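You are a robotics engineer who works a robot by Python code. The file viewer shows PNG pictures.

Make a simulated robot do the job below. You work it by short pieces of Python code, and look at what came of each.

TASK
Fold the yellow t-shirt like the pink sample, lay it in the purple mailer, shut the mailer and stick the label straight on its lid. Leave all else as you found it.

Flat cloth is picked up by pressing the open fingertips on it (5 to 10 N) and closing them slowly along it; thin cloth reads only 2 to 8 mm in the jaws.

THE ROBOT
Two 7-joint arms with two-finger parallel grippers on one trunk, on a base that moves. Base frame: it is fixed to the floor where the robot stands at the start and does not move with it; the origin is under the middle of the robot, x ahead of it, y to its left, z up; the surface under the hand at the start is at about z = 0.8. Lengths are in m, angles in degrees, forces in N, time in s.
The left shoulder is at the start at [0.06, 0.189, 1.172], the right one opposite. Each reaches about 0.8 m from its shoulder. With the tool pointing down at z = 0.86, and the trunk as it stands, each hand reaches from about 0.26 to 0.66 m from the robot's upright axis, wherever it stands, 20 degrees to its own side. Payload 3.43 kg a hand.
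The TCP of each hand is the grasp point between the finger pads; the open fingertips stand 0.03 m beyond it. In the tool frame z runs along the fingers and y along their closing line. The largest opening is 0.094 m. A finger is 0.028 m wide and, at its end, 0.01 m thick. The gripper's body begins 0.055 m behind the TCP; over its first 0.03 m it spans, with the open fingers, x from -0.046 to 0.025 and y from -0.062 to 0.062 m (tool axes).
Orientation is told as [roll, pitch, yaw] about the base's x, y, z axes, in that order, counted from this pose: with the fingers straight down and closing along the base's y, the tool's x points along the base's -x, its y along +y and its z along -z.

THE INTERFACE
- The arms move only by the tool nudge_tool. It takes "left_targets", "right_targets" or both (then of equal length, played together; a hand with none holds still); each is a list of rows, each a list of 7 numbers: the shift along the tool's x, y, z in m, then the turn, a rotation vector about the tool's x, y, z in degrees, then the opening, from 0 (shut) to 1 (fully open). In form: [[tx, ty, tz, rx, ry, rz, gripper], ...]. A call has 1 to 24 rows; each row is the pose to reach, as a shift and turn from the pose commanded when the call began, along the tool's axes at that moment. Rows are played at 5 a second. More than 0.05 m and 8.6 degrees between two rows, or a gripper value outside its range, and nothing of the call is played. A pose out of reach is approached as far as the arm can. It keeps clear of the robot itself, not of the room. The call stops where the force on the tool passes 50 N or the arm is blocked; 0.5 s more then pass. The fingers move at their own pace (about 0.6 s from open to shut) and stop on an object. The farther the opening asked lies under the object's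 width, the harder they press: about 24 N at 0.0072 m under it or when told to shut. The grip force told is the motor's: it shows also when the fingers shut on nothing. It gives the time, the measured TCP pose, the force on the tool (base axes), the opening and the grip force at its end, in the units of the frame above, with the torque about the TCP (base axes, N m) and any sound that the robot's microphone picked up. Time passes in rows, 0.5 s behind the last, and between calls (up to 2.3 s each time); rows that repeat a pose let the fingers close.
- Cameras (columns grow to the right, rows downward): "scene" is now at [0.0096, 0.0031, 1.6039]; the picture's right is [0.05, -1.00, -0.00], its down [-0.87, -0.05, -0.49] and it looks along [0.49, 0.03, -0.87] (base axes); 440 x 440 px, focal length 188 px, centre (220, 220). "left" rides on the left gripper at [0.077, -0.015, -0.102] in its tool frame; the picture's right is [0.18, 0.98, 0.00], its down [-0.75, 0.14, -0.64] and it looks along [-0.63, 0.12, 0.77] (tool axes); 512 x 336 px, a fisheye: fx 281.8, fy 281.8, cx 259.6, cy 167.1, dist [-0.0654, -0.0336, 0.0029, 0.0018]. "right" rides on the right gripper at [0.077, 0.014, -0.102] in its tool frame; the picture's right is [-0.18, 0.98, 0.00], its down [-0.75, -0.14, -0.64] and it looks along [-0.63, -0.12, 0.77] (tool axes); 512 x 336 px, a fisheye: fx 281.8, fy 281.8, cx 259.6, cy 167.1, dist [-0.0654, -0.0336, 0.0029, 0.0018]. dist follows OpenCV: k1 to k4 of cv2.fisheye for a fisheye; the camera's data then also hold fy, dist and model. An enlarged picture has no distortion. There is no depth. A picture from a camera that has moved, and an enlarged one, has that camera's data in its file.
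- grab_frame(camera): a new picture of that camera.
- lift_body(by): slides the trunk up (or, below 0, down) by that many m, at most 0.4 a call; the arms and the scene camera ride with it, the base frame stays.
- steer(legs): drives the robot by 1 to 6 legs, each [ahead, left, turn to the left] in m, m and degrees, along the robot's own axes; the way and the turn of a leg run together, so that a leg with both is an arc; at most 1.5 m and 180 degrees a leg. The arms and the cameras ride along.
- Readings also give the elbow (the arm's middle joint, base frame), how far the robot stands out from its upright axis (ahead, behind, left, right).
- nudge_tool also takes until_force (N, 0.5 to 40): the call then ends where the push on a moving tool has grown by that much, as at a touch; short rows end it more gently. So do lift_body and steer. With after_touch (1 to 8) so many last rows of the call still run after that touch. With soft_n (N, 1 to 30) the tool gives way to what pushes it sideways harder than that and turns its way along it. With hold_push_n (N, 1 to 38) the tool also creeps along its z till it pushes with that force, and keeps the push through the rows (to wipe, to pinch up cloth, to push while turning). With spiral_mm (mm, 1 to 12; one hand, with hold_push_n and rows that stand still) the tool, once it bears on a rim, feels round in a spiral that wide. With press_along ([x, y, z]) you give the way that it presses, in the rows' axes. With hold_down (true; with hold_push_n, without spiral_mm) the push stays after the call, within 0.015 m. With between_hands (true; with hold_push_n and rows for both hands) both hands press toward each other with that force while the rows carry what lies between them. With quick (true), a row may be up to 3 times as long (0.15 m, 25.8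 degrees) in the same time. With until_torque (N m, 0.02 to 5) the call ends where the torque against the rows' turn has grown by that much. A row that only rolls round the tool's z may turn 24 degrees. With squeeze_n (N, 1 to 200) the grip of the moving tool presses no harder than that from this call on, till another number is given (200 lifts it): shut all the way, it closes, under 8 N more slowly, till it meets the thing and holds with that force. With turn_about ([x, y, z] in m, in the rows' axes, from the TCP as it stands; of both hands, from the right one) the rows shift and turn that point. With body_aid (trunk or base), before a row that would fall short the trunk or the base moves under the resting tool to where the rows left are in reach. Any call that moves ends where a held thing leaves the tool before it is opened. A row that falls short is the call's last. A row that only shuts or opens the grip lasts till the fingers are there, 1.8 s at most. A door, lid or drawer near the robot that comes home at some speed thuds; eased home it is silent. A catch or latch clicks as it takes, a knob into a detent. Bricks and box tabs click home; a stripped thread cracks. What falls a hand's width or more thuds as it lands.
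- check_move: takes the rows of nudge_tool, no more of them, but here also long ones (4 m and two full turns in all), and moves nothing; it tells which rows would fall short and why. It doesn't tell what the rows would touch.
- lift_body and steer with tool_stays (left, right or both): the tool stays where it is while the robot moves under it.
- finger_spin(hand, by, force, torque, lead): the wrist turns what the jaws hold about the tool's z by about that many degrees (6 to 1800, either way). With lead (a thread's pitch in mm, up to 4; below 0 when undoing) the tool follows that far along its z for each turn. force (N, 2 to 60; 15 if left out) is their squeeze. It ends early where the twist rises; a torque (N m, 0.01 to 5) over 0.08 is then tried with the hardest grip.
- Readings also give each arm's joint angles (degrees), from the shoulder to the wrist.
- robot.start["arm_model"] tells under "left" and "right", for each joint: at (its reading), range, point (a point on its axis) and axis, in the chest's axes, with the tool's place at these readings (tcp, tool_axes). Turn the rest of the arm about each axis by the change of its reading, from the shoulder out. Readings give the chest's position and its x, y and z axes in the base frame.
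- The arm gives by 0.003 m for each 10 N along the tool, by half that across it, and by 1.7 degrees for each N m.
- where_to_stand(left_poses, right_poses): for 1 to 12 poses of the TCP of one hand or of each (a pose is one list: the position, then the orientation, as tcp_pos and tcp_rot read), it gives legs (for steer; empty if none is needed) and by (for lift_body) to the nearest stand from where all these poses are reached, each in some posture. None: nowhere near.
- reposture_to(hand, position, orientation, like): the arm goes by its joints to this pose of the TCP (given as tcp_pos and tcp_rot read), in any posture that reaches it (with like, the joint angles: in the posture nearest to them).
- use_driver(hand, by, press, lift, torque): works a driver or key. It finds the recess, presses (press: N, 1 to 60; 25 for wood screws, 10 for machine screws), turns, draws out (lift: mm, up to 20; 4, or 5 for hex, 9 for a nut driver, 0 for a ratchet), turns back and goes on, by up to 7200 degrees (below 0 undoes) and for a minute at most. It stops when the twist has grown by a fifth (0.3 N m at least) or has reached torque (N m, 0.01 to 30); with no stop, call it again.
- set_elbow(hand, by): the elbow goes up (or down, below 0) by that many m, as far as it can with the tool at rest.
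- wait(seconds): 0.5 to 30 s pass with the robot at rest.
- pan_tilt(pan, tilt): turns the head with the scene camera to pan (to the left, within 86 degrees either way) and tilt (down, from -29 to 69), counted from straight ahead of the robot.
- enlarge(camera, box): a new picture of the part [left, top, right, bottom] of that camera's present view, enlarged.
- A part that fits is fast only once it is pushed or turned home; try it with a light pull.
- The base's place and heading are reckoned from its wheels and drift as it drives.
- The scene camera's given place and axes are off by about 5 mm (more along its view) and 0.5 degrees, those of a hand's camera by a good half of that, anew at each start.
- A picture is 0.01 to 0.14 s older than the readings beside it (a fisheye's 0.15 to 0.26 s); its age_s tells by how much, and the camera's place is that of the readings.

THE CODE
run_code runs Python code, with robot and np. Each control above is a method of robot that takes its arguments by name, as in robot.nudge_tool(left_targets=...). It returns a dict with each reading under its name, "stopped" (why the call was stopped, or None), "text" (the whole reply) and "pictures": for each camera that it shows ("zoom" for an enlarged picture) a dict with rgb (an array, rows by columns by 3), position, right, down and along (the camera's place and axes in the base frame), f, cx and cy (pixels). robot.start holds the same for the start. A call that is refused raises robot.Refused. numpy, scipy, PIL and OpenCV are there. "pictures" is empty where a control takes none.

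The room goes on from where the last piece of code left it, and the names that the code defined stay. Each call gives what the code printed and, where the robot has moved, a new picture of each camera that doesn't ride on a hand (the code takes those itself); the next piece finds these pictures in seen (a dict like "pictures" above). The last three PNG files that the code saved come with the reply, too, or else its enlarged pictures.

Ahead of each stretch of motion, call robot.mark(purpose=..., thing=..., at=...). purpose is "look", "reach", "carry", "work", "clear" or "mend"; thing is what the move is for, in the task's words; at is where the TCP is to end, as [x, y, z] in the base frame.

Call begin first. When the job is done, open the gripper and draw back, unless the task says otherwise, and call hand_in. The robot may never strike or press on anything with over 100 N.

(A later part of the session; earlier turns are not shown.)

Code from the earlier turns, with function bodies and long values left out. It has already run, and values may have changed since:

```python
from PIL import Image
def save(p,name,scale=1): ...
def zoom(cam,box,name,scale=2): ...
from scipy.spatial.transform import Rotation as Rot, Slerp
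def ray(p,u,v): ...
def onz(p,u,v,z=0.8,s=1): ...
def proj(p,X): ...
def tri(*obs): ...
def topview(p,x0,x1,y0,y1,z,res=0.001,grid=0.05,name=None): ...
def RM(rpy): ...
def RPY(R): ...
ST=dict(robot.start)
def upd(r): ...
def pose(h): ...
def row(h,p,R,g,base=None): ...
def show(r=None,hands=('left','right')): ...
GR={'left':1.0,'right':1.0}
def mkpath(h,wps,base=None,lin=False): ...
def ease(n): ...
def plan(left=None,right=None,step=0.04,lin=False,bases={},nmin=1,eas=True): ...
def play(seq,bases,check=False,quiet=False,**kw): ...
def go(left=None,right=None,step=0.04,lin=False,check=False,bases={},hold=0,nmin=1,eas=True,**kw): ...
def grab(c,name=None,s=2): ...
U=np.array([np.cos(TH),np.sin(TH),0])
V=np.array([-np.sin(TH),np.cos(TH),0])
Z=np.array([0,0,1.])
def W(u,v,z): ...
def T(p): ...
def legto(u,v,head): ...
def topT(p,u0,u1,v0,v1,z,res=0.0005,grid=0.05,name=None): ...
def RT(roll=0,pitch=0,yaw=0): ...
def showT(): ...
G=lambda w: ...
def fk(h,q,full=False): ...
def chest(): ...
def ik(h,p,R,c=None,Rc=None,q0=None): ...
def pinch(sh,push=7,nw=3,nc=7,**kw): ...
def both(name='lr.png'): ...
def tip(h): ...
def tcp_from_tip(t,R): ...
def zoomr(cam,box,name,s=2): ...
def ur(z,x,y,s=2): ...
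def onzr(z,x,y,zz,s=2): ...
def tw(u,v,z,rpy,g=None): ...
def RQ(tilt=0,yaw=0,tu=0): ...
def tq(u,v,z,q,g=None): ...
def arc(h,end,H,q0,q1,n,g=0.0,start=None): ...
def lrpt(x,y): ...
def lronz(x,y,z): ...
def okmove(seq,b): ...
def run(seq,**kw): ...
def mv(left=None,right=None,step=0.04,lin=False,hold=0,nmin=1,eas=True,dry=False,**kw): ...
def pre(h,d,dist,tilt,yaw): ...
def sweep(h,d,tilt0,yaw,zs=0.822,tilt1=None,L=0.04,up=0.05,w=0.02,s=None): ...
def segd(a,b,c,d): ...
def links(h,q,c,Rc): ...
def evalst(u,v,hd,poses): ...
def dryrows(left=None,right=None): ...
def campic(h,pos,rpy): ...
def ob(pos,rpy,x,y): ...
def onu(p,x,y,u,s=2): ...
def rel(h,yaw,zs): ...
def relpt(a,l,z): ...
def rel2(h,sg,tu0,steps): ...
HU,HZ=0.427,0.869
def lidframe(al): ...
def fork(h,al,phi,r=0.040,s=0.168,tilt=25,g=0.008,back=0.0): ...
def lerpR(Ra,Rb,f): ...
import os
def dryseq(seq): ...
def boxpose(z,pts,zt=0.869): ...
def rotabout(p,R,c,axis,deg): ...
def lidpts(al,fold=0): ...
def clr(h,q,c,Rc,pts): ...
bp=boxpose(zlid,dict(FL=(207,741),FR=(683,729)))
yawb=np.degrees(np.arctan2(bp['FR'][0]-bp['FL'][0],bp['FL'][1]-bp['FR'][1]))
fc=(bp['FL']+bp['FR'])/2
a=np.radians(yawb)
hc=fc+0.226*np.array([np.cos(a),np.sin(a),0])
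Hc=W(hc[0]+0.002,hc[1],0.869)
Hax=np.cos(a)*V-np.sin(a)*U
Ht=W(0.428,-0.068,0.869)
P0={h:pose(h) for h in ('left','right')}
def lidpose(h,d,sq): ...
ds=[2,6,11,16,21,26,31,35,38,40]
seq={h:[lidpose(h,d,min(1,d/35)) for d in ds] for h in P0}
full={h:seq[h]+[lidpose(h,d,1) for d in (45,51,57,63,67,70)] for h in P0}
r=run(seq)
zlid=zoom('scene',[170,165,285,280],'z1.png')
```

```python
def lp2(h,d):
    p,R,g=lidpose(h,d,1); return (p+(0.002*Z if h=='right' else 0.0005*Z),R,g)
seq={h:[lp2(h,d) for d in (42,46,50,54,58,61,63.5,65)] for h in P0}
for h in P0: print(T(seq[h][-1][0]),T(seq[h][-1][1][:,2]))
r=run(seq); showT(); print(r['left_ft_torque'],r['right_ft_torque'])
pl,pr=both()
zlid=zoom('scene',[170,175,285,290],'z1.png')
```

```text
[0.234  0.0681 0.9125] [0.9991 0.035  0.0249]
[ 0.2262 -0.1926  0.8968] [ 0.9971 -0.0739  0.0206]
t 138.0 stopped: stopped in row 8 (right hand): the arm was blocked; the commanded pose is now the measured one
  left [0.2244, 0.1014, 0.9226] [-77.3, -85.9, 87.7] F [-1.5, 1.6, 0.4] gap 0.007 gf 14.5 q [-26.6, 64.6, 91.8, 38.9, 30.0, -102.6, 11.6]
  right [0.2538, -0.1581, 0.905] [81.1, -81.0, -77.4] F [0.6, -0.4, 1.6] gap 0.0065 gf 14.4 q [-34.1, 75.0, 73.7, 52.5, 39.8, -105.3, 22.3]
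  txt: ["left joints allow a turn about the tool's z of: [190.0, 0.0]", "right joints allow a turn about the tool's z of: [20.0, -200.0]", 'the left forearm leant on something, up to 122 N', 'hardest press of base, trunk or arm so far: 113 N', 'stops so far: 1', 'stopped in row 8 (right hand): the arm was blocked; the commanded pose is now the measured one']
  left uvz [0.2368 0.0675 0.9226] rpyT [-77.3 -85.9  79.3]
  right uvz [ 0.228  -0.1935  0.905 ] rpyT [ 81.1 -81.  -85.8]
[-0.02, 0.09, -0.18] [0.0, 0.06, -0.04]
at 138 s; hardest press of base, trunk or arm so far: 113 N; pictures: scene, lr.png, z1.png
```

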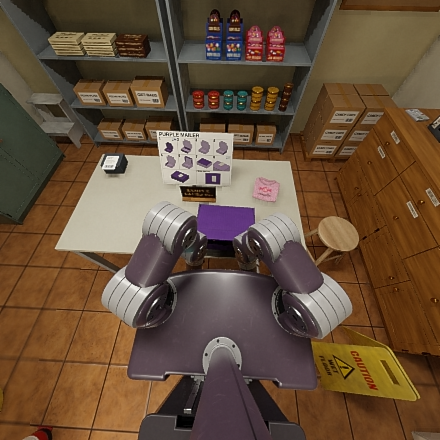

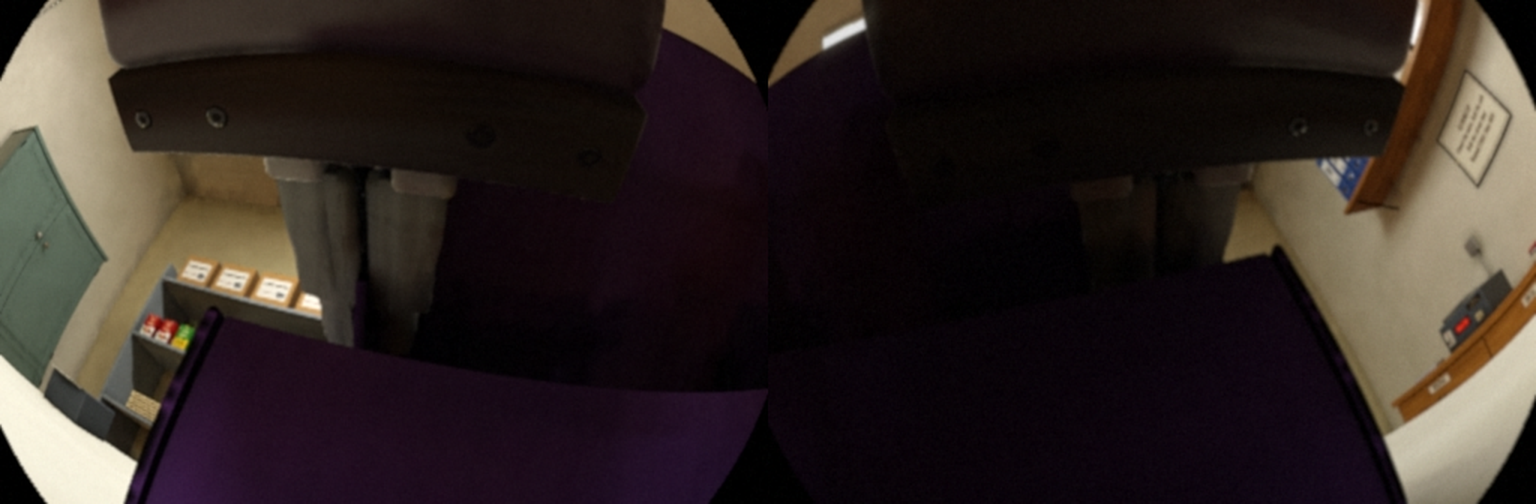

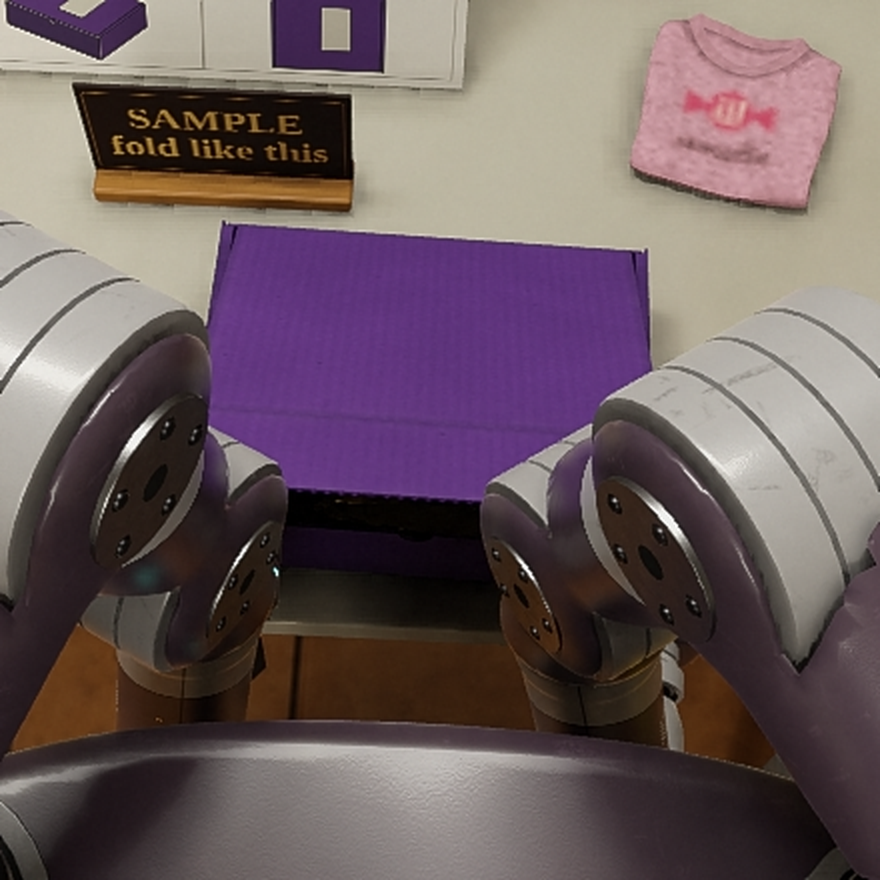

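```python
show(); print(ST['left_elbow'],ST['right_elbow'],T(ST['left_elbow']),T(ST['right_elbow']),ST['chest position'])
c,Rc=chest()
for h in ('left','right'):
    print(h,[ (T(a).round(3),T(b).round(3)) for a,b,r_ in links(h,ST[h+'_joint angles'],c,Rc)][1:], 'tip',T(tip(h)))
def qtrace(h,seq):
    q=ST[h+'_joint angles']; out=[]
    for p,R,g in seq:
        q,e1,e2=ik(h,p,R,q0=q); out.append((int(q[5]),int(e1)))
    return out
def tc(u,v,z,chi,g,yaw=0): return tq(u,v,z,(-(90-chi),yaw),G(g))
p,R=pose('right'); t0=T(tip('right'))
R1=Rot.from_rotvec(V*np.radians(6)).as_matrix()@R
Rs=[(tcp_from_tip(W(*t0),R1),R1,G(0.018)),tc(0.247,-0.197,0.906,11,0.022),tc(0.226,-0.198,0.909,16,0.022),tc(0.204,-0.200,0.913,20,0.02),tc(0.196,-0.228,0.917,23,0.015),tc(0.196,-0.266,0.927,28,0.008),tc(0.20,-0.283,0.965,35,0),tc(0.208,-0.278,1.003,42,0),tc(0.22,-0.245,1.025,49,0),tc(0.23,-0.20,1.025,56,0),tc(0.235,-0.16,1.012,62,0),tc(0.236,-0.135,0.998,65,0),tc(0.236,-0.128,0.99,65,0)]
print(qtrace('right',Rs)); dryseq({'right':Rs})
za=zoom('scene',[192,198,222,228],'za.png',1); zb=zoom('scene',[235,200,265,230],'zb.png',1)
Image.fromarray(np.hstack([za['rgb'],zb['rgb']])).resize((1400,700),Image.LANCZOS).save('za.png'); os.remove('zb.png')
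```

```text
t 138.0 stopped: stopped in row 8 (right hand): the arm was blocked; the commanded pose is now the measured one
  left [0.2244, 0.1014, 0.9226] [-77.3, -85.9, 87.7] F [-1.5, 1.6, 0.4] gap 0.007 gf 14.5 q [-26.6, 64.6, 91.8, 38.9, 30.0, -102.6, 11.6]
  right [0.2538, -0.1581, 0.905] [81.1, -81.0, -77.4] F [0.6, -0.4, 1.6] gap 0.0065 gf 14.4 q [-34.1, 75.0, 73.7, 52.5, 39.8, -105.3, 22.3]
[0.058, 0.0521, 1.197] [0.0971, -0.1281, 1.175] [0.065  0.0431 1.197 ] [ 0.0773 -0.1409  1.175 ] [-0.1401, -0.0866, 1.2877]
left [(array([0.065, 0.043, 1.197]), array([0.074, 0.038, 1.104])), (array([0.074, 0.038, 1.104]), array([0.031, 0.061, 0.927])), (array([0.031, 0.061, 0.927]), array([0.136, 0.064, 0.925]))] tip [0.2668 0.0686 0.9221]
right [(array([ 0.077, -0.14 ,  1.176]), array([ 0.078, -0.14 ,  1.082])), (array([ 0.078, -0.14 ,  1.082]), array([ 0.023, -0.177,  0.911])), (array([ 0.023, -0.177,  0.911]), array([ 0.127, -0.185,  0.909]))] tip [ 0.2579 -0.1959  0.9043]
[(-100, 0), (-102, 0), (-99, 0), (-97, 0), (-101, 0), (-98, 0), (-87, 0), (-73, 0), (-55, 0), (-39, 0), (-28, 0), (-23, 0), (-24, 0)]
CHECK: right hand would fall short: row 7, 8, 9, 10, 11, 12, 13 (row 7: the arm would meet the robot's body; short by 0.045 m and 7.0 degrees; another posture of the arm reaches the last pose; with body_aid the robot looks for a place from which the rows are in reach)
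False
at 138 s; hardest press of base, trunk or arm so far: 113 N; pictures: scene, za.png
```

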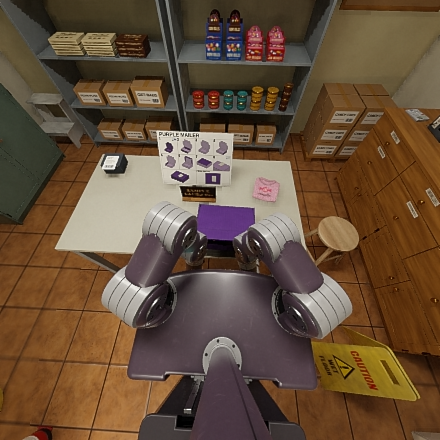

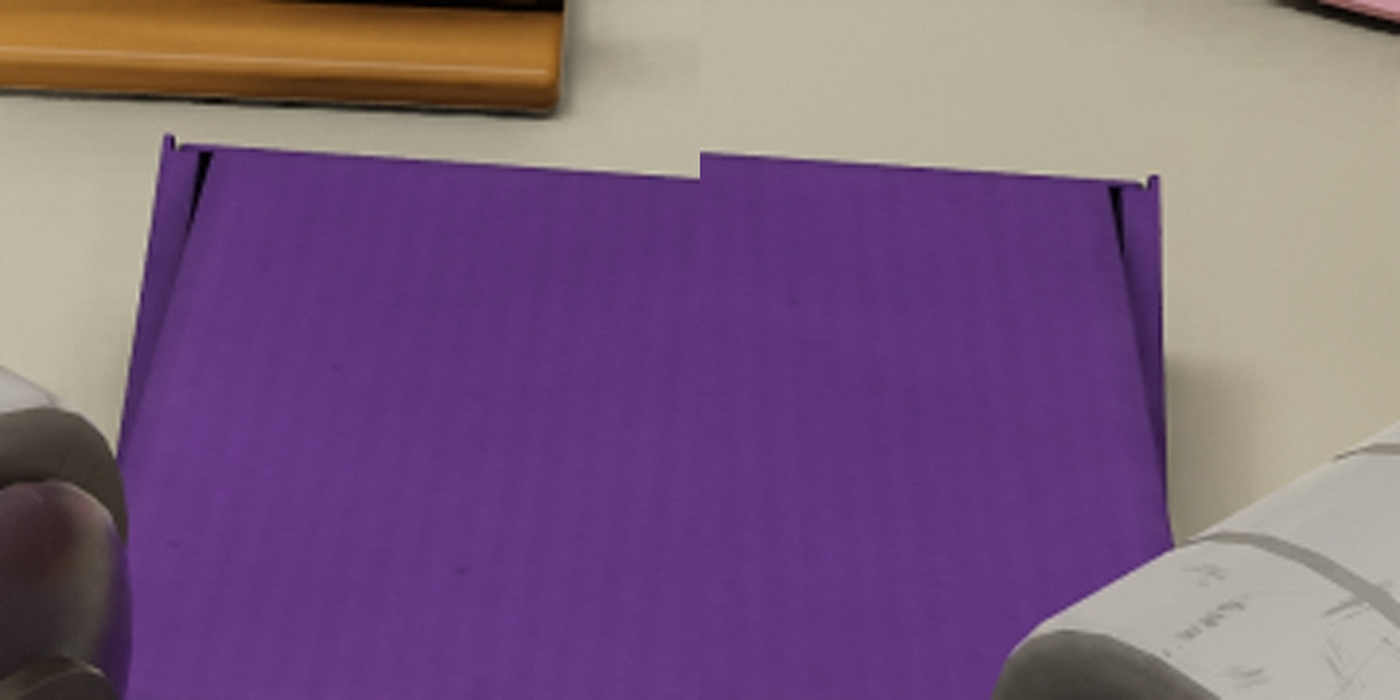

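```python
def chestclr(h,q):
    p,R,pts=fk(h,q,True); m=1
    for a,b,r_ in [(pts[3],pts[4],0.052),(pts[4],pts[5],0.045),(pts[5],p-R[:,2]*0.1,0.045)]:
        S=a+(b-a)*np.linspace(0,1,12)[:,None]
        fx=0.146-0.5*S[:,1]**2
        d=np.hypot(np.maximum(S[:,0]-fx,0),np.maximum(S[:,2]+0.10,0)); m=min(m,d.min()-r_)
    return m
print('now',chestclr('left',ST['left_joint angles']),chestclr('right',ST['right_joint angles']))
x,y,hd=ST['robot x, y, heading']; print(T([x,y,0]),hd-8.4)
for ub,vb,hd,dz in [(-0.24,-0.064,0,0),(-0.24,-0.064,0,0.05),(-0.24,-0.064,0,-0.05),(-0.22,-0.064,-15,0),(-0.24,-0.064,-15,0),(-0.26,-0.064,-20,0),(-0.24,-0.02,-20,0)]:
    c=W(ub,vb,1.1715+dz); Rc=Rot.from_euler('z',8.4+hd,degrees=True).as_matrix(); out=[]
    for chi in (90,80,70):
        xx=tc(0.447,-0.05,0.85,chi,0.05); qb,e1,e2=ik('left',xx[0],xx[1],c,Rc,[-15,60,20,50,0,40,15]); out.append('B%d e%.0f q6 %.0f'%(chi,e1,qb[5]))
    q=[-30,20,50,110,30,-40,0]
    for tp,chi in [((0.15,1.0),48),((0.175,0.93),48),((0.21,0.885),48)]:
        xx=tc(tp[0],-0.085,tp[1],chi,0); q,e1,e2=ik('right',xx[0],xx[1],c,Rc,q); out.append('e%.0f c%.3f %s'%(e1,chestclr('right',q),np.round(q[:6]).astype(int).tolist()))
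    print(ub,vb,hd,dz,' | '.join(out))
```

```text
now -0.001078538025297629 -0.009547219136301424
[-0.155  -0.0656  0.    ] -0.7000000000000002
-0.24 -0.064 0 0 B90 e25 q6 53 | B80 e11 q6 53 | B70 e0 q6 45 | e0 c0.089 [-44, 7, 33, 127, 57, -34] | e0 c0.072 [-40, 18, 42, 115, 44, -39] | e0 c0.101 [-36, 29, 43, 105, 38, -39]
-0.24 -0.064 0 0.05 B90 e30 q6 53 | B80 e16 q6 53 | B70 e1 q6 49 | e0 c0.057 [-44, 12, 42, 120, 48, -38] | e0 c0.067 [-40, 26, 48, 107, 39, -43] | e0 c0.102 [-36, 37, 47, 96, 35, -42]
-0.24 -0.064 0 -0.05 B90 e23 q6 53 | B80 e10 q6 53 | B70 e0 q6 46 | e0 c0.122 [-44, 3, 22, 133, 71, -29] | e0 c0.095 [-40, 11, 36, 121, 51, -33] | e0 c0.107 [-36, 21, 39, 111, 43, -35]
-0.22 -0.064 -15 0 B90 e5 q6 53 | B80 e0 q6 43 | B70 e0 q6 25 | e0 c0.072 [-56, 11, 31, 122, 58, -31] | e0 c0.051 [-52, 22, 39, 110, 45, -35] | e0 c0.078 [-49, 32, 40, 100, 40, -36]
-0.24 -0.064 -15 0 B90 e10 q6 53 | B80 e0 q6 49 | B70 e0 q6 29 | e0 c0.087 [-53, 13, 30, 119, 57, -29] | e0 c0.069 [-50, 24, 38, 108, 44, -33] | e0 c0.096 [-47, 34, 38, 97, 40, -33]
-0.26 -0.064 -20 0 B90 e10 q6 53 | B80 e0 q6 50 | B70 e0 q6 30 | e0 c0.099 [-54, 17, 27, 114, 57, -26] | e0 c0.085 [-52, 28, 34, 102, 45, -30] | e0 c0.108 [-49, 39, 34, 92, 41, -29]
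-0.24 -0.02 -20 0 B90 e9 q6 53 | B80 e0 q6 48 | B70 e0 q6 29 | e0 c0.094 [-49, 9, 34, 119, 44, -27] | e0 c0.078 [-46, 22, 40, 108, 33, -33] | e0 c0.104 [-44, 33, 40, 97, 30, -33]
at 138 s; hardest press of base, trunk or arm so far: 113 N; pictures: none, as the robot has not moved
```

```python
robot.mark(purpose='mend',thing="purple mailer, make room for the arms after the blocked swing",at=pose('left')[0].tolist())
r=upd(robot.steer(legs=[[-0.09,0,0]],tool_stays='both')); print(r['text']); showT()
print('clr',chestclr('left',ST['left_joint angles']),chestclr('right',ST['right_joint angles']))
```

```text
t: 140.3
left_tcp_pos: [0.2239, 0.1017, 0.9218]
left_tcp_rot: [-76.3, -86.0, 86.5]
left_wrist_force: [-1.9, 1.8, -0.3]
left_ft_torque: [0.0, 0.05, -0.18]
left_finger_gap: 0.007
left_gripper_force: 14.9
left_joint angles: [-15.8, 66.7, 81.1, 35.6, 18.3, -92.3, 4.9]
left_elbow: [0.0029, 0.0679, 1.1979]
right_tcp_pos: [0.254, -0.1584, 0.905]
right_tcp_rot: [82.4, -81.2, -78.7]
right_wrist_force: [0.0, -1.3, 2.7]
right_ft_torque: [0.04, -0.04, -0.02]
right_finger_gap: 0.0065
right_gripper_force: 14.3
right_joint angles: [-20.9, 76.0, 64.2, 48.8, 25.1, -97.0, 12.5]
right_elbow: [0.055, -0.168, 1.1822]
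the left forearm leant on something, up to 14 N
trunk travel left (down, up): [-0.86, 0.13]
robot x, y, heading: [-0.2335, -0.0985, 7.5]
stands out: [0.51, 0.25, 0.27, 0.27]
chest position: [-0.2294, -0.0986, 1.2875]
chest axes: [[0.991, 0.134, -0.0009], [-0.134, 0.991, -0.0001], [0.0009, 0.0003, 1.0]]
head pan, tilt: [3.0, 60.7]
hardest press of base, trunk or arm so far: 113 N
stops so far: 1
  left uvz [0.2364 0.0679 0.9218] rpyT [-76.3 -86.   78.1]
  right uvz [ 0.2281 -0.1938  0.905 ] rpyT [ 82.4 -81.2 -87.1]
clr 0.0636051654976803 0.08023212715581374
at 140 s; hardest press of base, trunk or arm so far: 113 N; pictures: scene
```

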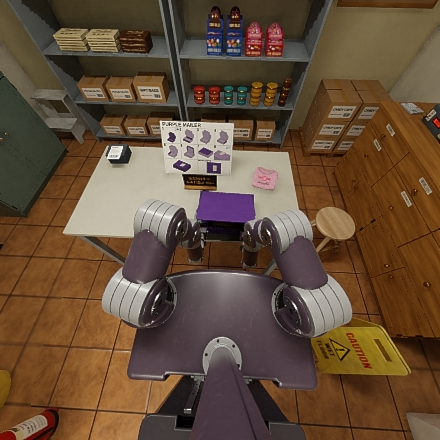

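```python
def safe(seq,q6min=-98,cmin=0.015):
    ok=True
    for h in seq:
        q=ST[h+'_joint angles']; w6=0; wc=1
        for p,R,g in seq[h]:
            q,e1,e2=ik(h,p,R,q0=q); w6=min(w6,q[5]); wc=min(wc,chestclr(h,q))
        print(h,'min q6',w6,'min chest clr',round(wc,3),'last q',q); ok=ok and w6>=q6min and wc>=cmin
    return ok
p,R=pose('right'); t0=T(tip('right'))
R1=Rot.from_rotvec(V*np.radians(5)).as_matrix()@R
Rs=[(tcp_from_tip(W(*t0),R1),R1,G(0.018)),tc(0.247,-0.197,0.906,10,0.022),tc(0.226,-0.198,0.909,15,0.022),tc(0.204,-0.200,0.913,19,0.02),tc(0.196,-0.228,0.917,22,0.015),tc(0.196,-0.266,0.927,27,0.008),tc(0.20,-0.283,0.965,34,0),tc(0.208,-0.278,1.003,41,0),tc(0.22,-0.245,1.027,48,0),tc(0.23,-0.20,1.029,55,0),tc(0.235,-0.16,1.018,61,0),tc(0.238,-0.133,1.004,65,0),tc(0.239,-0.125,0.995,65,0)]
if safe({'right':Rs}):
    robot.mark(purpose='reach',thing="purple mailer, top of the lid",at=Rs[-1][0].tolist())
    run({'right':Rs}); showT()
pl,pr=both()
zlid=zoom('scene',[180,165,275,260],'z1.png')
```

```text
right min q6 -92.7 min chest clr 0.043 last q [-22.2  36.3  25.  104.6  43.9 -12.9 -23.5]
Traceback (most recent call last):
  File "code73", line 15, in <module>
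    run({'right':Rs}); showT()
    ~~~^^^^^^^^^^^^^^
  File "code36", line 10, in run
    if okmove(seq,b): return play(seq,b,**kw)
                             ~~~~^^^^^^^^^^^^
  File "code5", line 41, in play
    r=upd(robot.nudge_tool(**args,**kw))
          ~~~~~~~~~~~~~~~~^^^^^^^^^^^^^
Refused: row 2 steps farther than a row can; nothing moved
at 140 s; hardest press of base, trunk or arm so far: 113 N; pictures: scene
```

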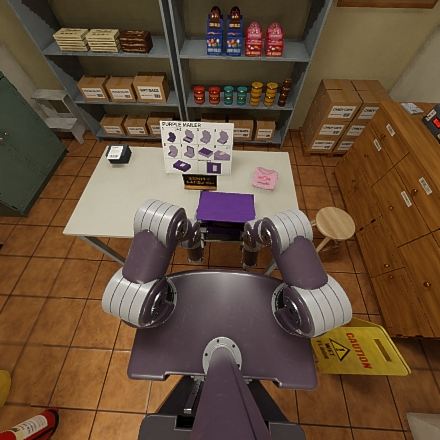

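```python
def densify(seq):
    hs=list(seq); prev={h:(*pose(h),GR[h]) for h in hs}; out={h:[] for h in hs}
    for i in range(len(seq[hs[0]])):
        k=1
        for h in hs:
            a,b=prev[h],seq[h][i]
            k=max(k,int(np.ceil(np.linalg.norm(a[0]-b[0])/0.048)),int(np.ceil(np.degrees(Rot.from_matrix(a[1].T@b[1]).magnitude())/8.4)))
        for h in hs:
            a,b=prev[h],seq[h][i]
            for j in range(1,k+1): f=j/k; out[h].append((a[0]+(b[0]-a[0])*f,lerpR(a[1],b[1],f),a[2]+(b[2]-a[2])*f))
            prev[h]=b
    return out
def outpath(h,pts):
    p,R=pose(h); chi0=np.degrees(np.arcsin(-R[2,2])); res=RQ(-(90-chi0),0).T@R; rv=Rot.from_matrix(res).as_rotvec(); print('chi0',chi0,'resid',np.degrees(rv))
    out=[]
    for u,v,z,chi,g,w in pts:
        Rr_=RQ(-(90-chi),0)@Rot.from_rotvec(rv*w).as_matrix(); out.append((tcp_from_tip(W(u,v,z),Rr_),Rr_,G(g)))
    return out
Rs=outpath('right',[(*t0,5,0.018,1),(0.247,-0.1955,0.906,10,0.022,1),(0.226,-0.195,0.909,15,0.022,1),(0.204,-0.196,0.913,19,0.02,0.8),(0.196,-0.226,0.917,22,0.015,0.45),(0.196,-0.266,0.927,27,0.008,0.2),(0.20,-0.283,0.965,34,0,0.1),(0.208,-0.278,1.003,41,0,0),(0.22,-0.245,1.027,48,0,0),(0.23,-0.20,1.029,55,0,0),(0.235,-0.16,1.018,61,0,0),(0.238,-0.133,1.004,65,0,0),(0.239,-0.125,0.995,65,0,0)])
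seq=densify({'right':Rs}); print(len(seq['right']))
if safe(seq):
    run(seq); showT()
pl,pr=both()
zlid=zoom('scene',[180,165,275,260],'z1.png')
```

```text
chi0 1.1593649306887928 resid [ 4.6018 -0.351   8.8125]
13
right min q6 -93.6 min chest clr 0.041 last q [-22.2  36.1  25.3 104.4  44.1 -12.8 -23.7]
t 143.9 stopped: None
  right [0.2433, -0.0913, 1.0223] [0.1, -25.0, 8.2] F [0.2, -0.3, -0.7] gap 0.0 gf 17.7 q [-22.3, 33.8, 28.9, 102.5, 46.2, -12.5, -25.6]
  txt: ["right joints allow a turn about the tool's z of: [300.0, -150.0]", 'hardest press of base, trunk or arm so far: 113 N', 'stops so far: 1']
  left uvz [0.2365 0.0678 0.922 ] rpyT [-74.3 -86.1  76. ]
  right uvz [ 0.2274 -0.1259  1.0223] rpyT [  0.1 -25.   -0.2]
at 144 s; hardest press of base, trunk or arm so far: 113 N; pictures: scene, lr.png, z1.png
```

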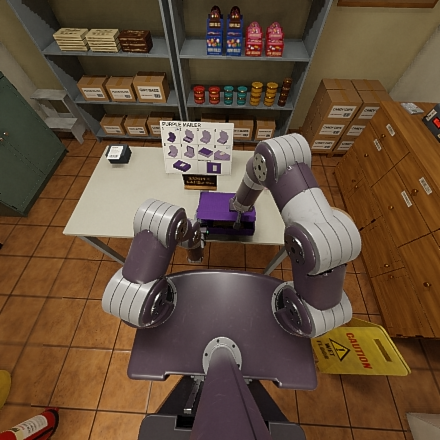

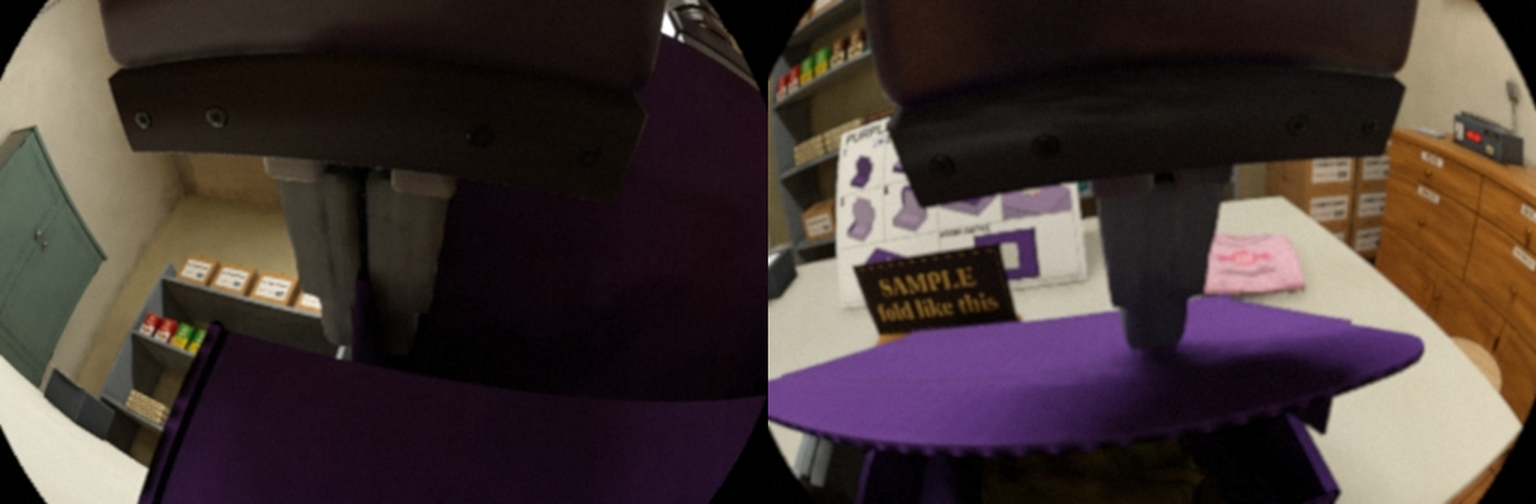

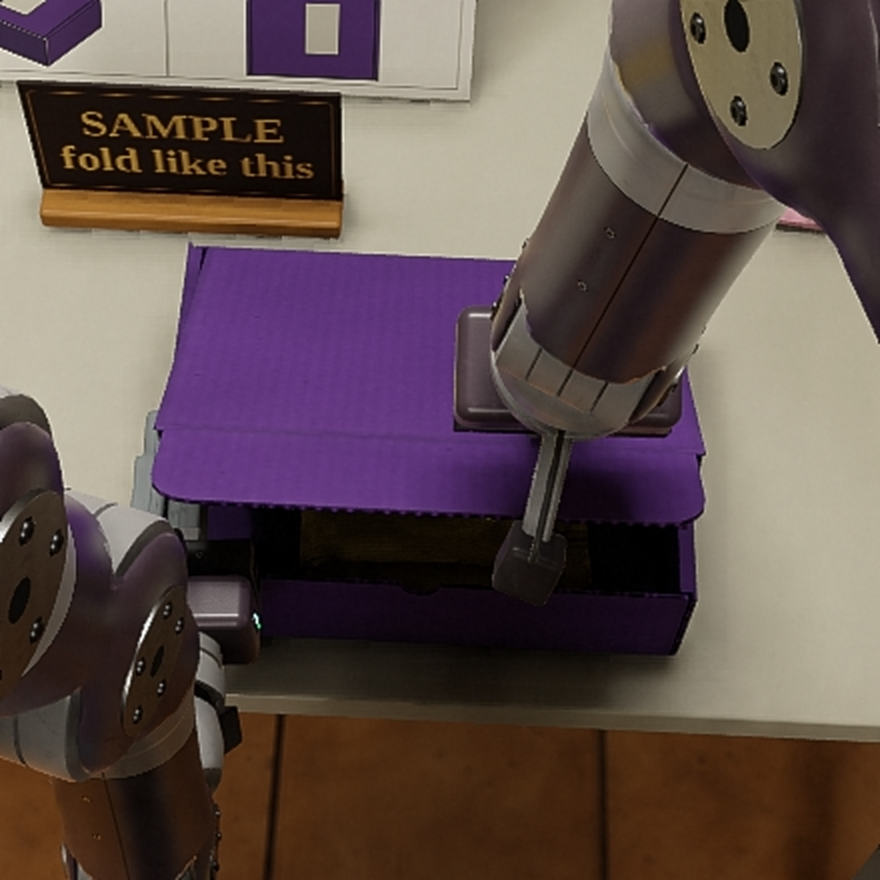

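```python
for n,a,b in [('creaseR',(704,454),(1350,322)),('FRtop',(695,597),(1338,492))]:
    X,e=tri((zlid,*a,2),lrpt(*b)); print(n,T(X),e)
print('BL',T(onz(zlid,189,243,0.872,2)),'FR',T(onz(zlid,695,597,0.869,2)),'FRb',T(onz(zlid,677,655,0.803,2)), 'signbase',T(onz(zlid,40,225,0.803,2)),T(onz(zlid,340,235,0.803,2)))
for zt in (0.97,0.98,0.99): print(zt,T(onz(zlid,156,429,zt,2)),T(onz(zlid,704,454,zt,2)),T(onz(zlid,420,513,zt+0.03,2)))
t0=T(tip('left'))
Ls=outpath('left',[(*t0,3.5,0.018,1),(0.255,0.0685,0.922,6,0.022,1),(0.233,0.068,0.922,9,0.022,1),(0.208,0.069,0.922,12,0.02,0.8),(0.2,0.10,0.923,15,0.018,0.45),(0.2,0.14,0.93,22,0.018,0.2),(0.215,0.162,0.955,30,0.02,0.1),(0.245,0.168,0.975,38,0.025,0),(0.285,0.165,0.985,46,0.03,0),(0.325,0.155,0.988,54,0.035,0),(0.36,0.14,0.988,61,0.04,0)])
seq=densify({'left':Ls}); print(len(seq['left']))
if safe(seq):
    robot.mark(purpose='reach',thing="purple mailer, back wall, to steady it",at=W(0.44,-0.05,0.88).tolist())
    run(seq); showT()
pl,pr=both()
zlid=zoom('scene',[180,165,275,260],'z1.png')
```

```text
creaseR [ 0.2166 -0.2042  0.9891] [0.0031, 0.0031]
FRtop [ 0.198  -0.2203  0.873 ] [0.0042, 0.0042]
BL [0.4224 0.0771 0.872 ] FR [ 0.1955 -0.2198  0.869 ] FRb [ 0.1908 -0.2199  0.803 ] signbase [0.4865 0.1885 0.803 ] [ 0.4864 -0.0109  0.803 ]
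0.97 [0.2286 0.0671 0.97  ] [ 0.2252 -0.2094  0.97  ] [ 0.1687 -0.0675  1.    ]
0.98 [0.2224 0.0654 0.98  ] [ 0.2191 -0.2074  0.98  ] [ 0.1632 -0.0674  1.01  ]
0.99 [0.2163 0.0637 0.99  ] [ 0.213  -0.2054  0.99  ] [ 0.1576 -0.0673  1.02  ]
chi0 1.0545865323956602 resid [-1.6646 -0.0546 -3.7853]
11
left min q6 -90.0 min chest clr 0.034 last q [  2.8  30.9  57.4  56.4   9.1   6.4 -10.9]
t 146.8 stopped: None
  left [0.3202, 0.1896, 1.0139] [0.1, -29.0, 8.5] F [-0.6, 0.3, -0.1] gap 0.04 gf 0.0 q [2.9, 41.9, 32.4, 78.4, -26.0, -2.1, 24.2]
  txt: ["left joints allow a turn about the tool's z of: [330.0, -170.0]", 'hardest press of base, trunk or arm so far: 113 N', 'stops so far: 1']
  left uvz [0.3445 0.1408 1.0139] rpyT [  0.1 -29.    0.1]
  right uvz [ 0.2275 -0.1247  1.0229] rpyT [ -0.  -25.   -0.2]
at 147 s; hardest press of base, trunk or arm so far: 113 N; pictures: scene, lr.png, z1.png
```

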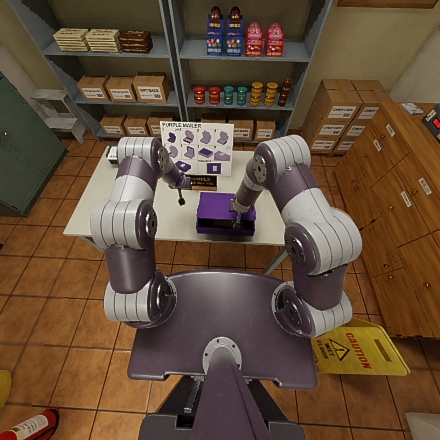

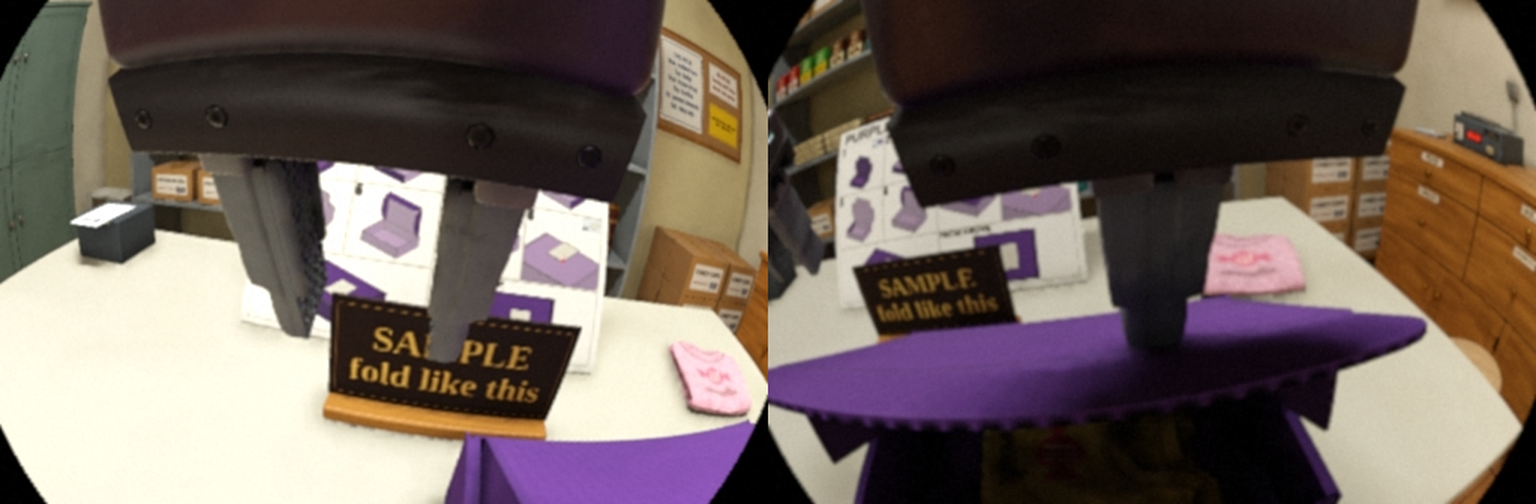

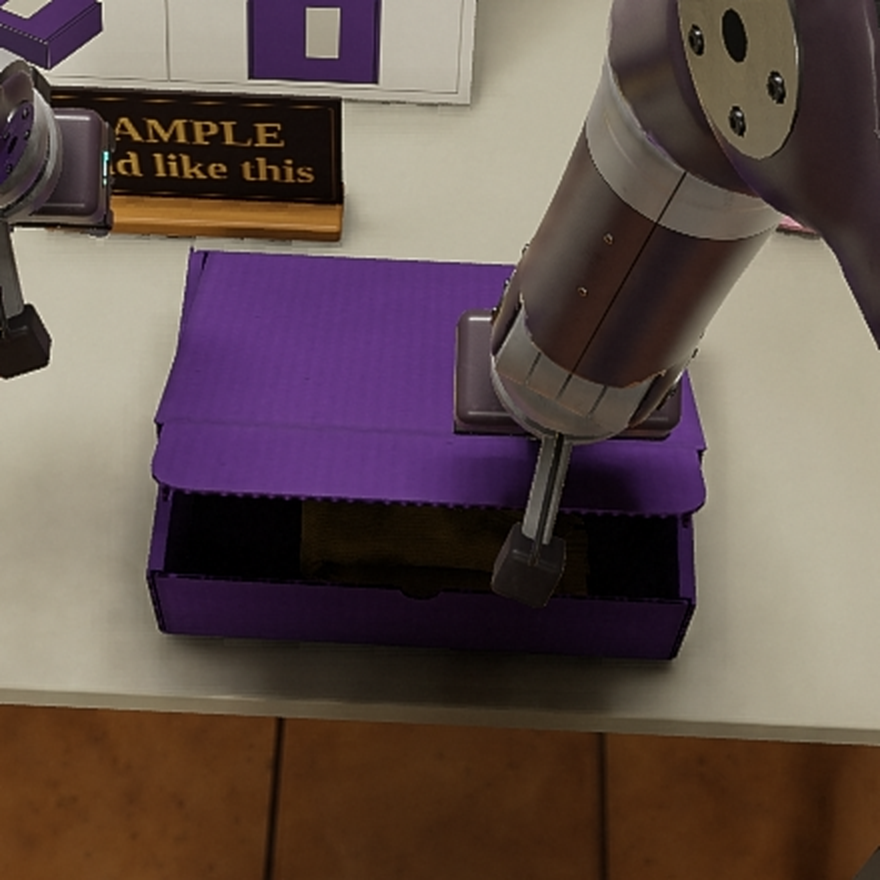

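```python
r=upd(robot.lift_body(by=-0.11,tool_stays='both')); show(r); print(r['chest position'],[l for l in r['text'].split('\n') if 'lean' in l]); showT()
HU=0.424
def onarc(rad,ang,v,chi,g=0): a=np.radians(ang); return tc(HU-rad*np.cos(a),v,HZ+rad*np.sin(a),chi,g)
Rw=[onarc(0.219,27,-0.118,67),onarc(0.215,19,-0.11,70),onarc(0.213,11,-0.105,72)]
Lw=[tc(0.41,0.06,0.985,66,0.055),tc(0.448,-0.035,0.945,71,0.068),tc(0.455,-0.058,0.895,72,0.07)]
seq,b=plan(Lw,Rw,step=0.03)
print(len(seq['left']))
if safe(seq):
    robot.mark(purpose='work',thing="purple mailer, press the lid down",at=Rw[-1][0].tolist())
    run(seq); showT()
pl,pr=both()
zlid=zoom('scene',[180,160,280,260],'z1.png')
```

```text
t 148.8 stopped: None
  left [0.3217, 0.1898, 1.0153] [0.0, -29.1, 8.5] F [-0.3, 0.2, 0.3] gap 0.04 gf 0.0 q [2.9, 42.6, 29.6, 80.6, -25.9, -2.3, 24.0]
  right [0.2437, -0.0906, 1.0236] [0.0, -25.0, 8.2] F [0.2, 0.3, -0.1] gap 0.0 gf 17.4 q [-22.3, 31.7, 32.3, 100.3, 49.4, -11.9, -28.9]
[-0.2278, -0.0979, 1.2876] []
  left uvz [0.346  0.1408 1.0153] rpyT [  0.  -29.1   0.1]
  right uvz [ 0.2279 -0.1252  1.0236] rpyT [ -0.  -25.   -0.2]
13
left min q6 -1.3 min chest clr 0.159 last q [-17.3 106.6 -12.3  19.6  -7.4  45.8  22. ]
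right min q6 -11.9 min chest clr 0.181 last q [-25.1  45.5  34.3  90.   49.6  -9.6 -25.9]
CHECK: left hand would fall short: row 11, 12, 13 (row 11: joint 6 at its end (1 is at the shoulder); short by 0.017 m and 0.0 degrees; the last pose is in reach with the trunk moved by -0.1 m; with body_aid the robot looks for a place from which the rows are in reach)
  left uvz [0.346  0.1408 1.0153] rpyT [  0.  -29.1   0.1]
  right uvz [ 0.2279 -0.1252  1.0236] rpyT [ -0.  -25.   -0.2]
at 149 s; hardest press of base, trunk or arm so far: 113 N; pictures: scene, lr.png, z1.png
```

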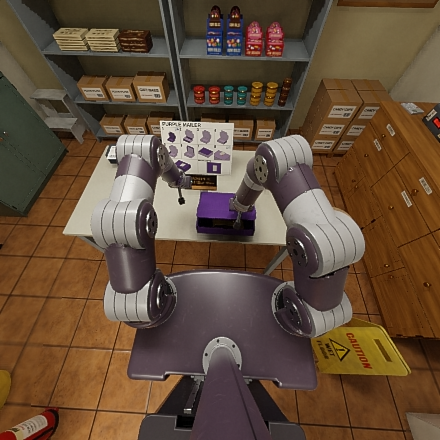

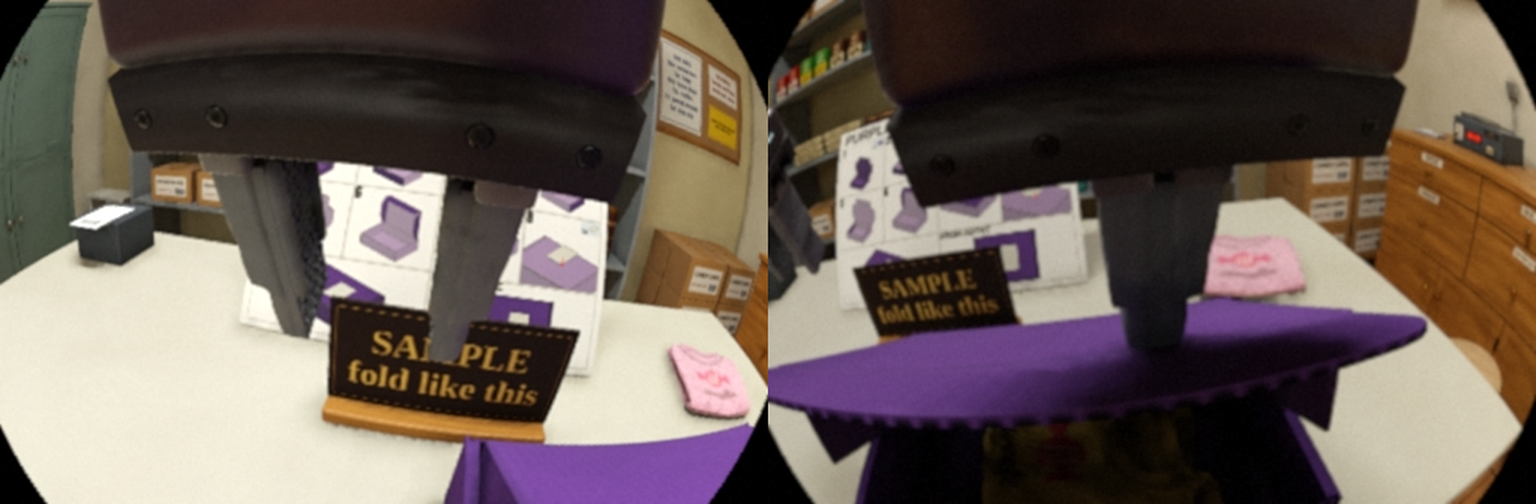

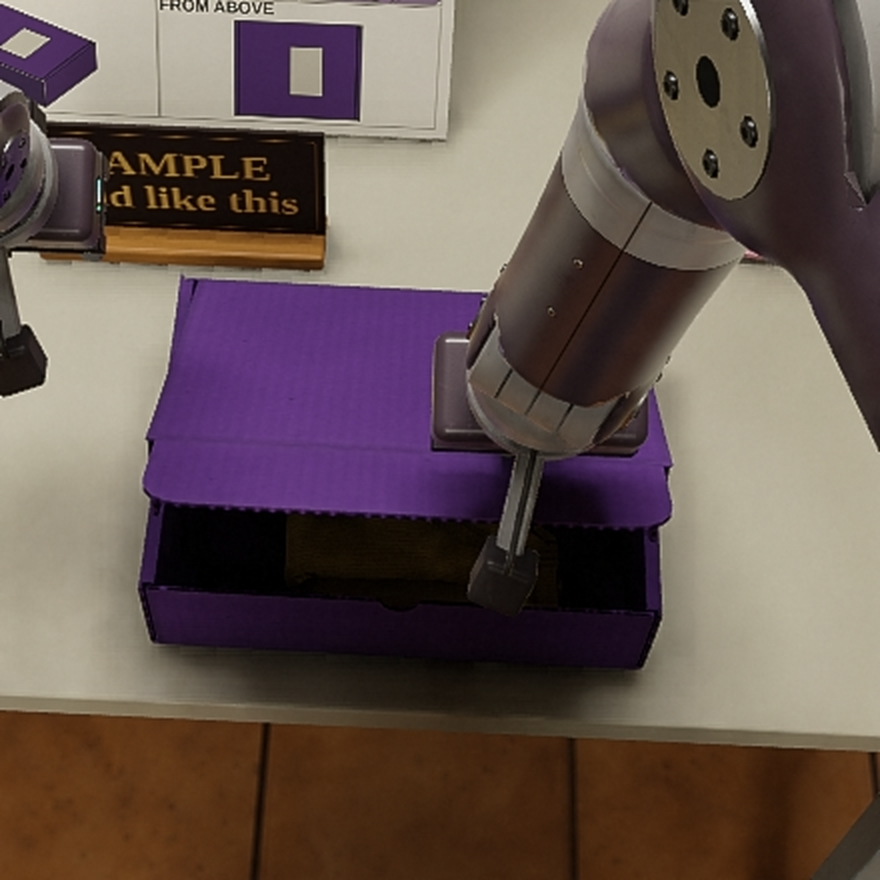

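```python
print(r['text'][-900:])
```

```text
0.3]
left_ft_torque: [-0.02, -0.02, -0.02]
left_finger_gap: 0.04
left_gripper_force: 0.0
left_joint angles: [2.9, 42.6, 29.6, 80.6, -25.9, -2.3, 24.0]
left_elbow: [0.0681, 0.1461, 1.42]
left hand out of reach, approached as far as the arm can: row 1
right_tcp_pos: [0.2437, -0.0906, 1.0236]
right_tcp_rot: [0.0, -25.0, 8.2]
right_wrist_force: [0.2, 0.3, -0.1]
right_ft_torque: [-0.01, -0.02, -0.02]
right_finger_gap: 0.0
right_gripper_force: 17.4
right_joint angles: [-22.3, 31.7, 32.3, 100.3, 49.4, -11.9, -28.9]
right_elbow: [0.063, -0.157, 1.4621]
trunk travel left (down, up): [-0.86, 0.13]
robot x, y, heading: [-0.2332, -0.0985, 7.5]
stands out: [0.61, 0.25, 0.27, 0.27]
chest position: [-0.2278, -0.0979, 1.2876]
chest axes: [[0.991, 0.134, -0.0021], [-0.134, 0.991, -0.0005], [0.0021, 0.0008, 1.0]]
head pan, tilt: [3.0, 60.7]
hardest press of base, trunk or arm so far: 113 N
stops so far: 1
at 149 s; hardest press of base, trunk or arm so far: 113 N; pictures: none, as the robot has not moved
```

```python
Lw=[tc(0.40,0.08,0.985,65,0.055),tc(0.435,0.0,0.96,69,0.068)]
seq,b=plan(Lw,Rw,step=0.025)
if safe(seq):
    robot.mark(purpose='work',thing="purple mailer, press the lid down",at=Rw[-1][0].tolist())
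    r=run(seq); showT()
pl,pr=both()
zlid=zoom('scene',[180,160,280,260],'z1.png')
```

```text
left min q6 -1.4 min chest clr 0.218 last q [-12.6  77.2  -2.2  55.9  -9.9  28.9  21. ]
right min q6 -11.9 min chest clr 0.181 last q [-25.1  45.5  34.3  90.   49.6  -9.6 -25.9]
t 151.1 stopped: None
  left [0.42, 0.0607, 0.9877] [0.3, -20.8, 8.3] F [-0.2, 0.2, -0.3] gap 0.067 gf 0.0 q [-12.7, 77.6, -3.9, 57.4, -10.4, 28.9, 21.6]
  right [0.2192, -0.0741, 0.9382] [-0.1, -18.0, 8.5] F [0.3, -0.4, 0.1] gap 0.0 gf 17.8 q [-25.4, 45.5, 33.7, 90.8, 49.6, -10.0, -25.6]
  txt: ["left joints allow a turn about the tool's z of: [190.0, -150.0]", "right joints allow a turn about the tool's z of: [300.0, -160.0]", 'hardest press of base, trunk or arm so far: 113 N', 'stops so far: 1']
  left uvz [ 0.4244 -0.0013  0.9877] rpyT [  0.3 -20.8  -0.1]
  right uvz [ 0.206  -0.1053  0.9382] rpyT [ -0.1 -18.    0.1]
at 151 s; hardest press of base, trunk or arm so far: 113 N; pictures: scene, lr.png, z1.png
```

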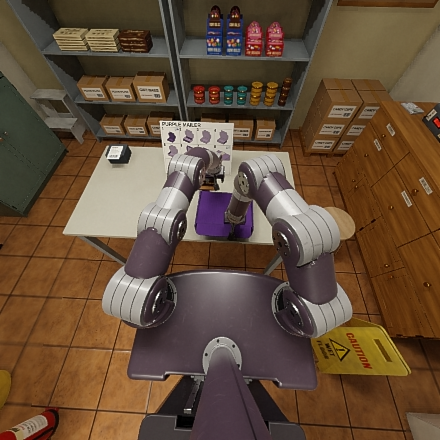

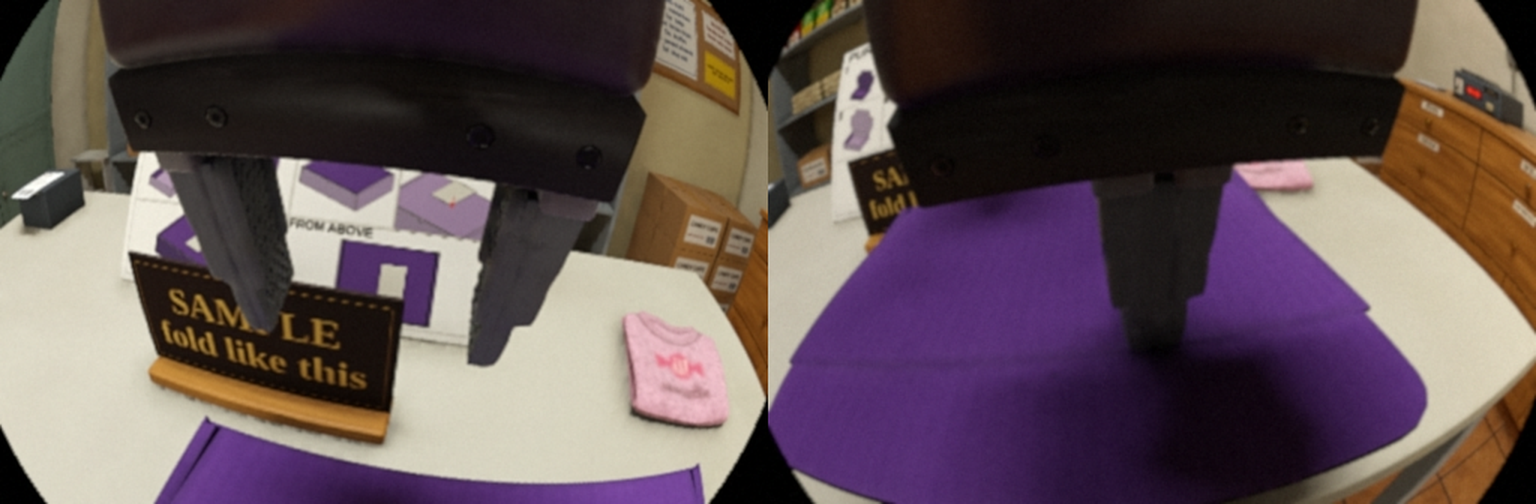

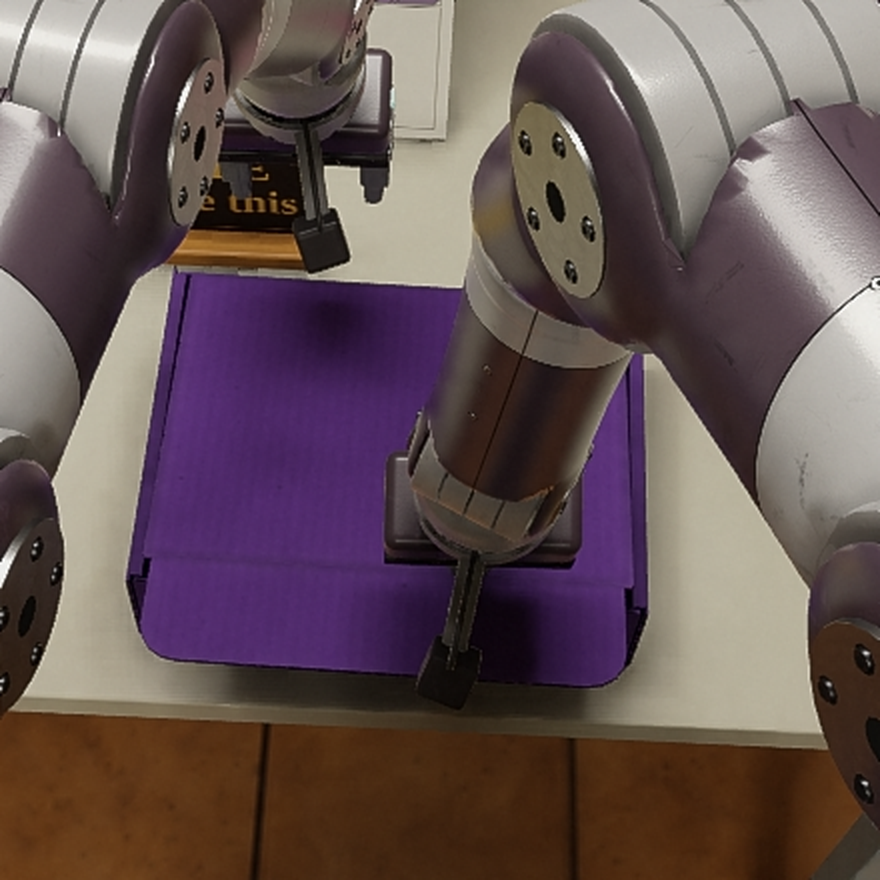

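```python
r=upd(robot.lift_body(by=-0.11,tool_stays='both')); show(r); print(r['chest position'],[l for l in r['text'].split('\n') if 'lean' in l or 'reach' in l]); showT()
print('scene BL',T(onz(zlid,173,273,0.872,2)),'FL',T(onz(zlid,126,577,0.869,2)),'FR',T(onz(zlid,648,608,0.869,2)))
print('leftcam BL',lronz(207,418,0.872),'BR',lronz(698,466,0.872),'mid',lronz(450,480,0.871))
X,e=tri((zlid,173,273,2),lrpt(207,418)); print(T(X),e)
for n,a,b in [('creaseR',(633,588),(1370,310)),('creaseL',(144,559),(790,360))]:
    X,e=tri((zlid,*a,2),lrpt(*b)); print(n,T(X),e)
```

```text
t 154.6 stopped: None
  left [0.42, 0.0612, 0.9888] [0.2, -20.9, 8.3] F [-0.3, 0.3, 0.1] gap 0.067 gf 0.0 q [-12.6, 70.7, 0.4, 57.9, -9.6, 30.8, 20.7]
  right [0.2188, -0.074, 0.9399] [-0.1, -18.0, 8.5] F [-0.3, -0.1, 1.0] gap 0.0 gf 17.9 q [-25.3, 41.5, 29.1, 97.4, 58.9, -8.8, -35.1]
[-0.2274, -0.0982, 1.2543] ['right hand out of reach, approached as far as the arm can: row 1']
  left uvz [ 0.4244 -0.0008  0.9888] rpyT [  0.2 -20.9  -0.1]
  right uvz [ 0.2056 -0.1052  0.9399] rpyT [ -0.1 -18.    0.1]
scene BL [0.4241 0.0812 0.872 ] FL [0.2053 0.0883 0.869 ] FR [ 0.1976 -0.213   0.869 ]
leftcam BL [0.4287 0.0863 0.872 ] BR [ 0.4197 -0.2198  0.872 ] mid [ 0.4233 -0.0461  0.871 ]
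[0.422  0.0811 0.8785] [0.0024, 0.0024]
creaseR [ 0.195  -0.1974  0.9057] [0.0037, 0.0037]
creaseL [0.204  0.0713 0.9071] [0.0061, 0.0061]
at 155 s; hardest press of base, trunk or arm so far: 113 N; pictures: scene
```

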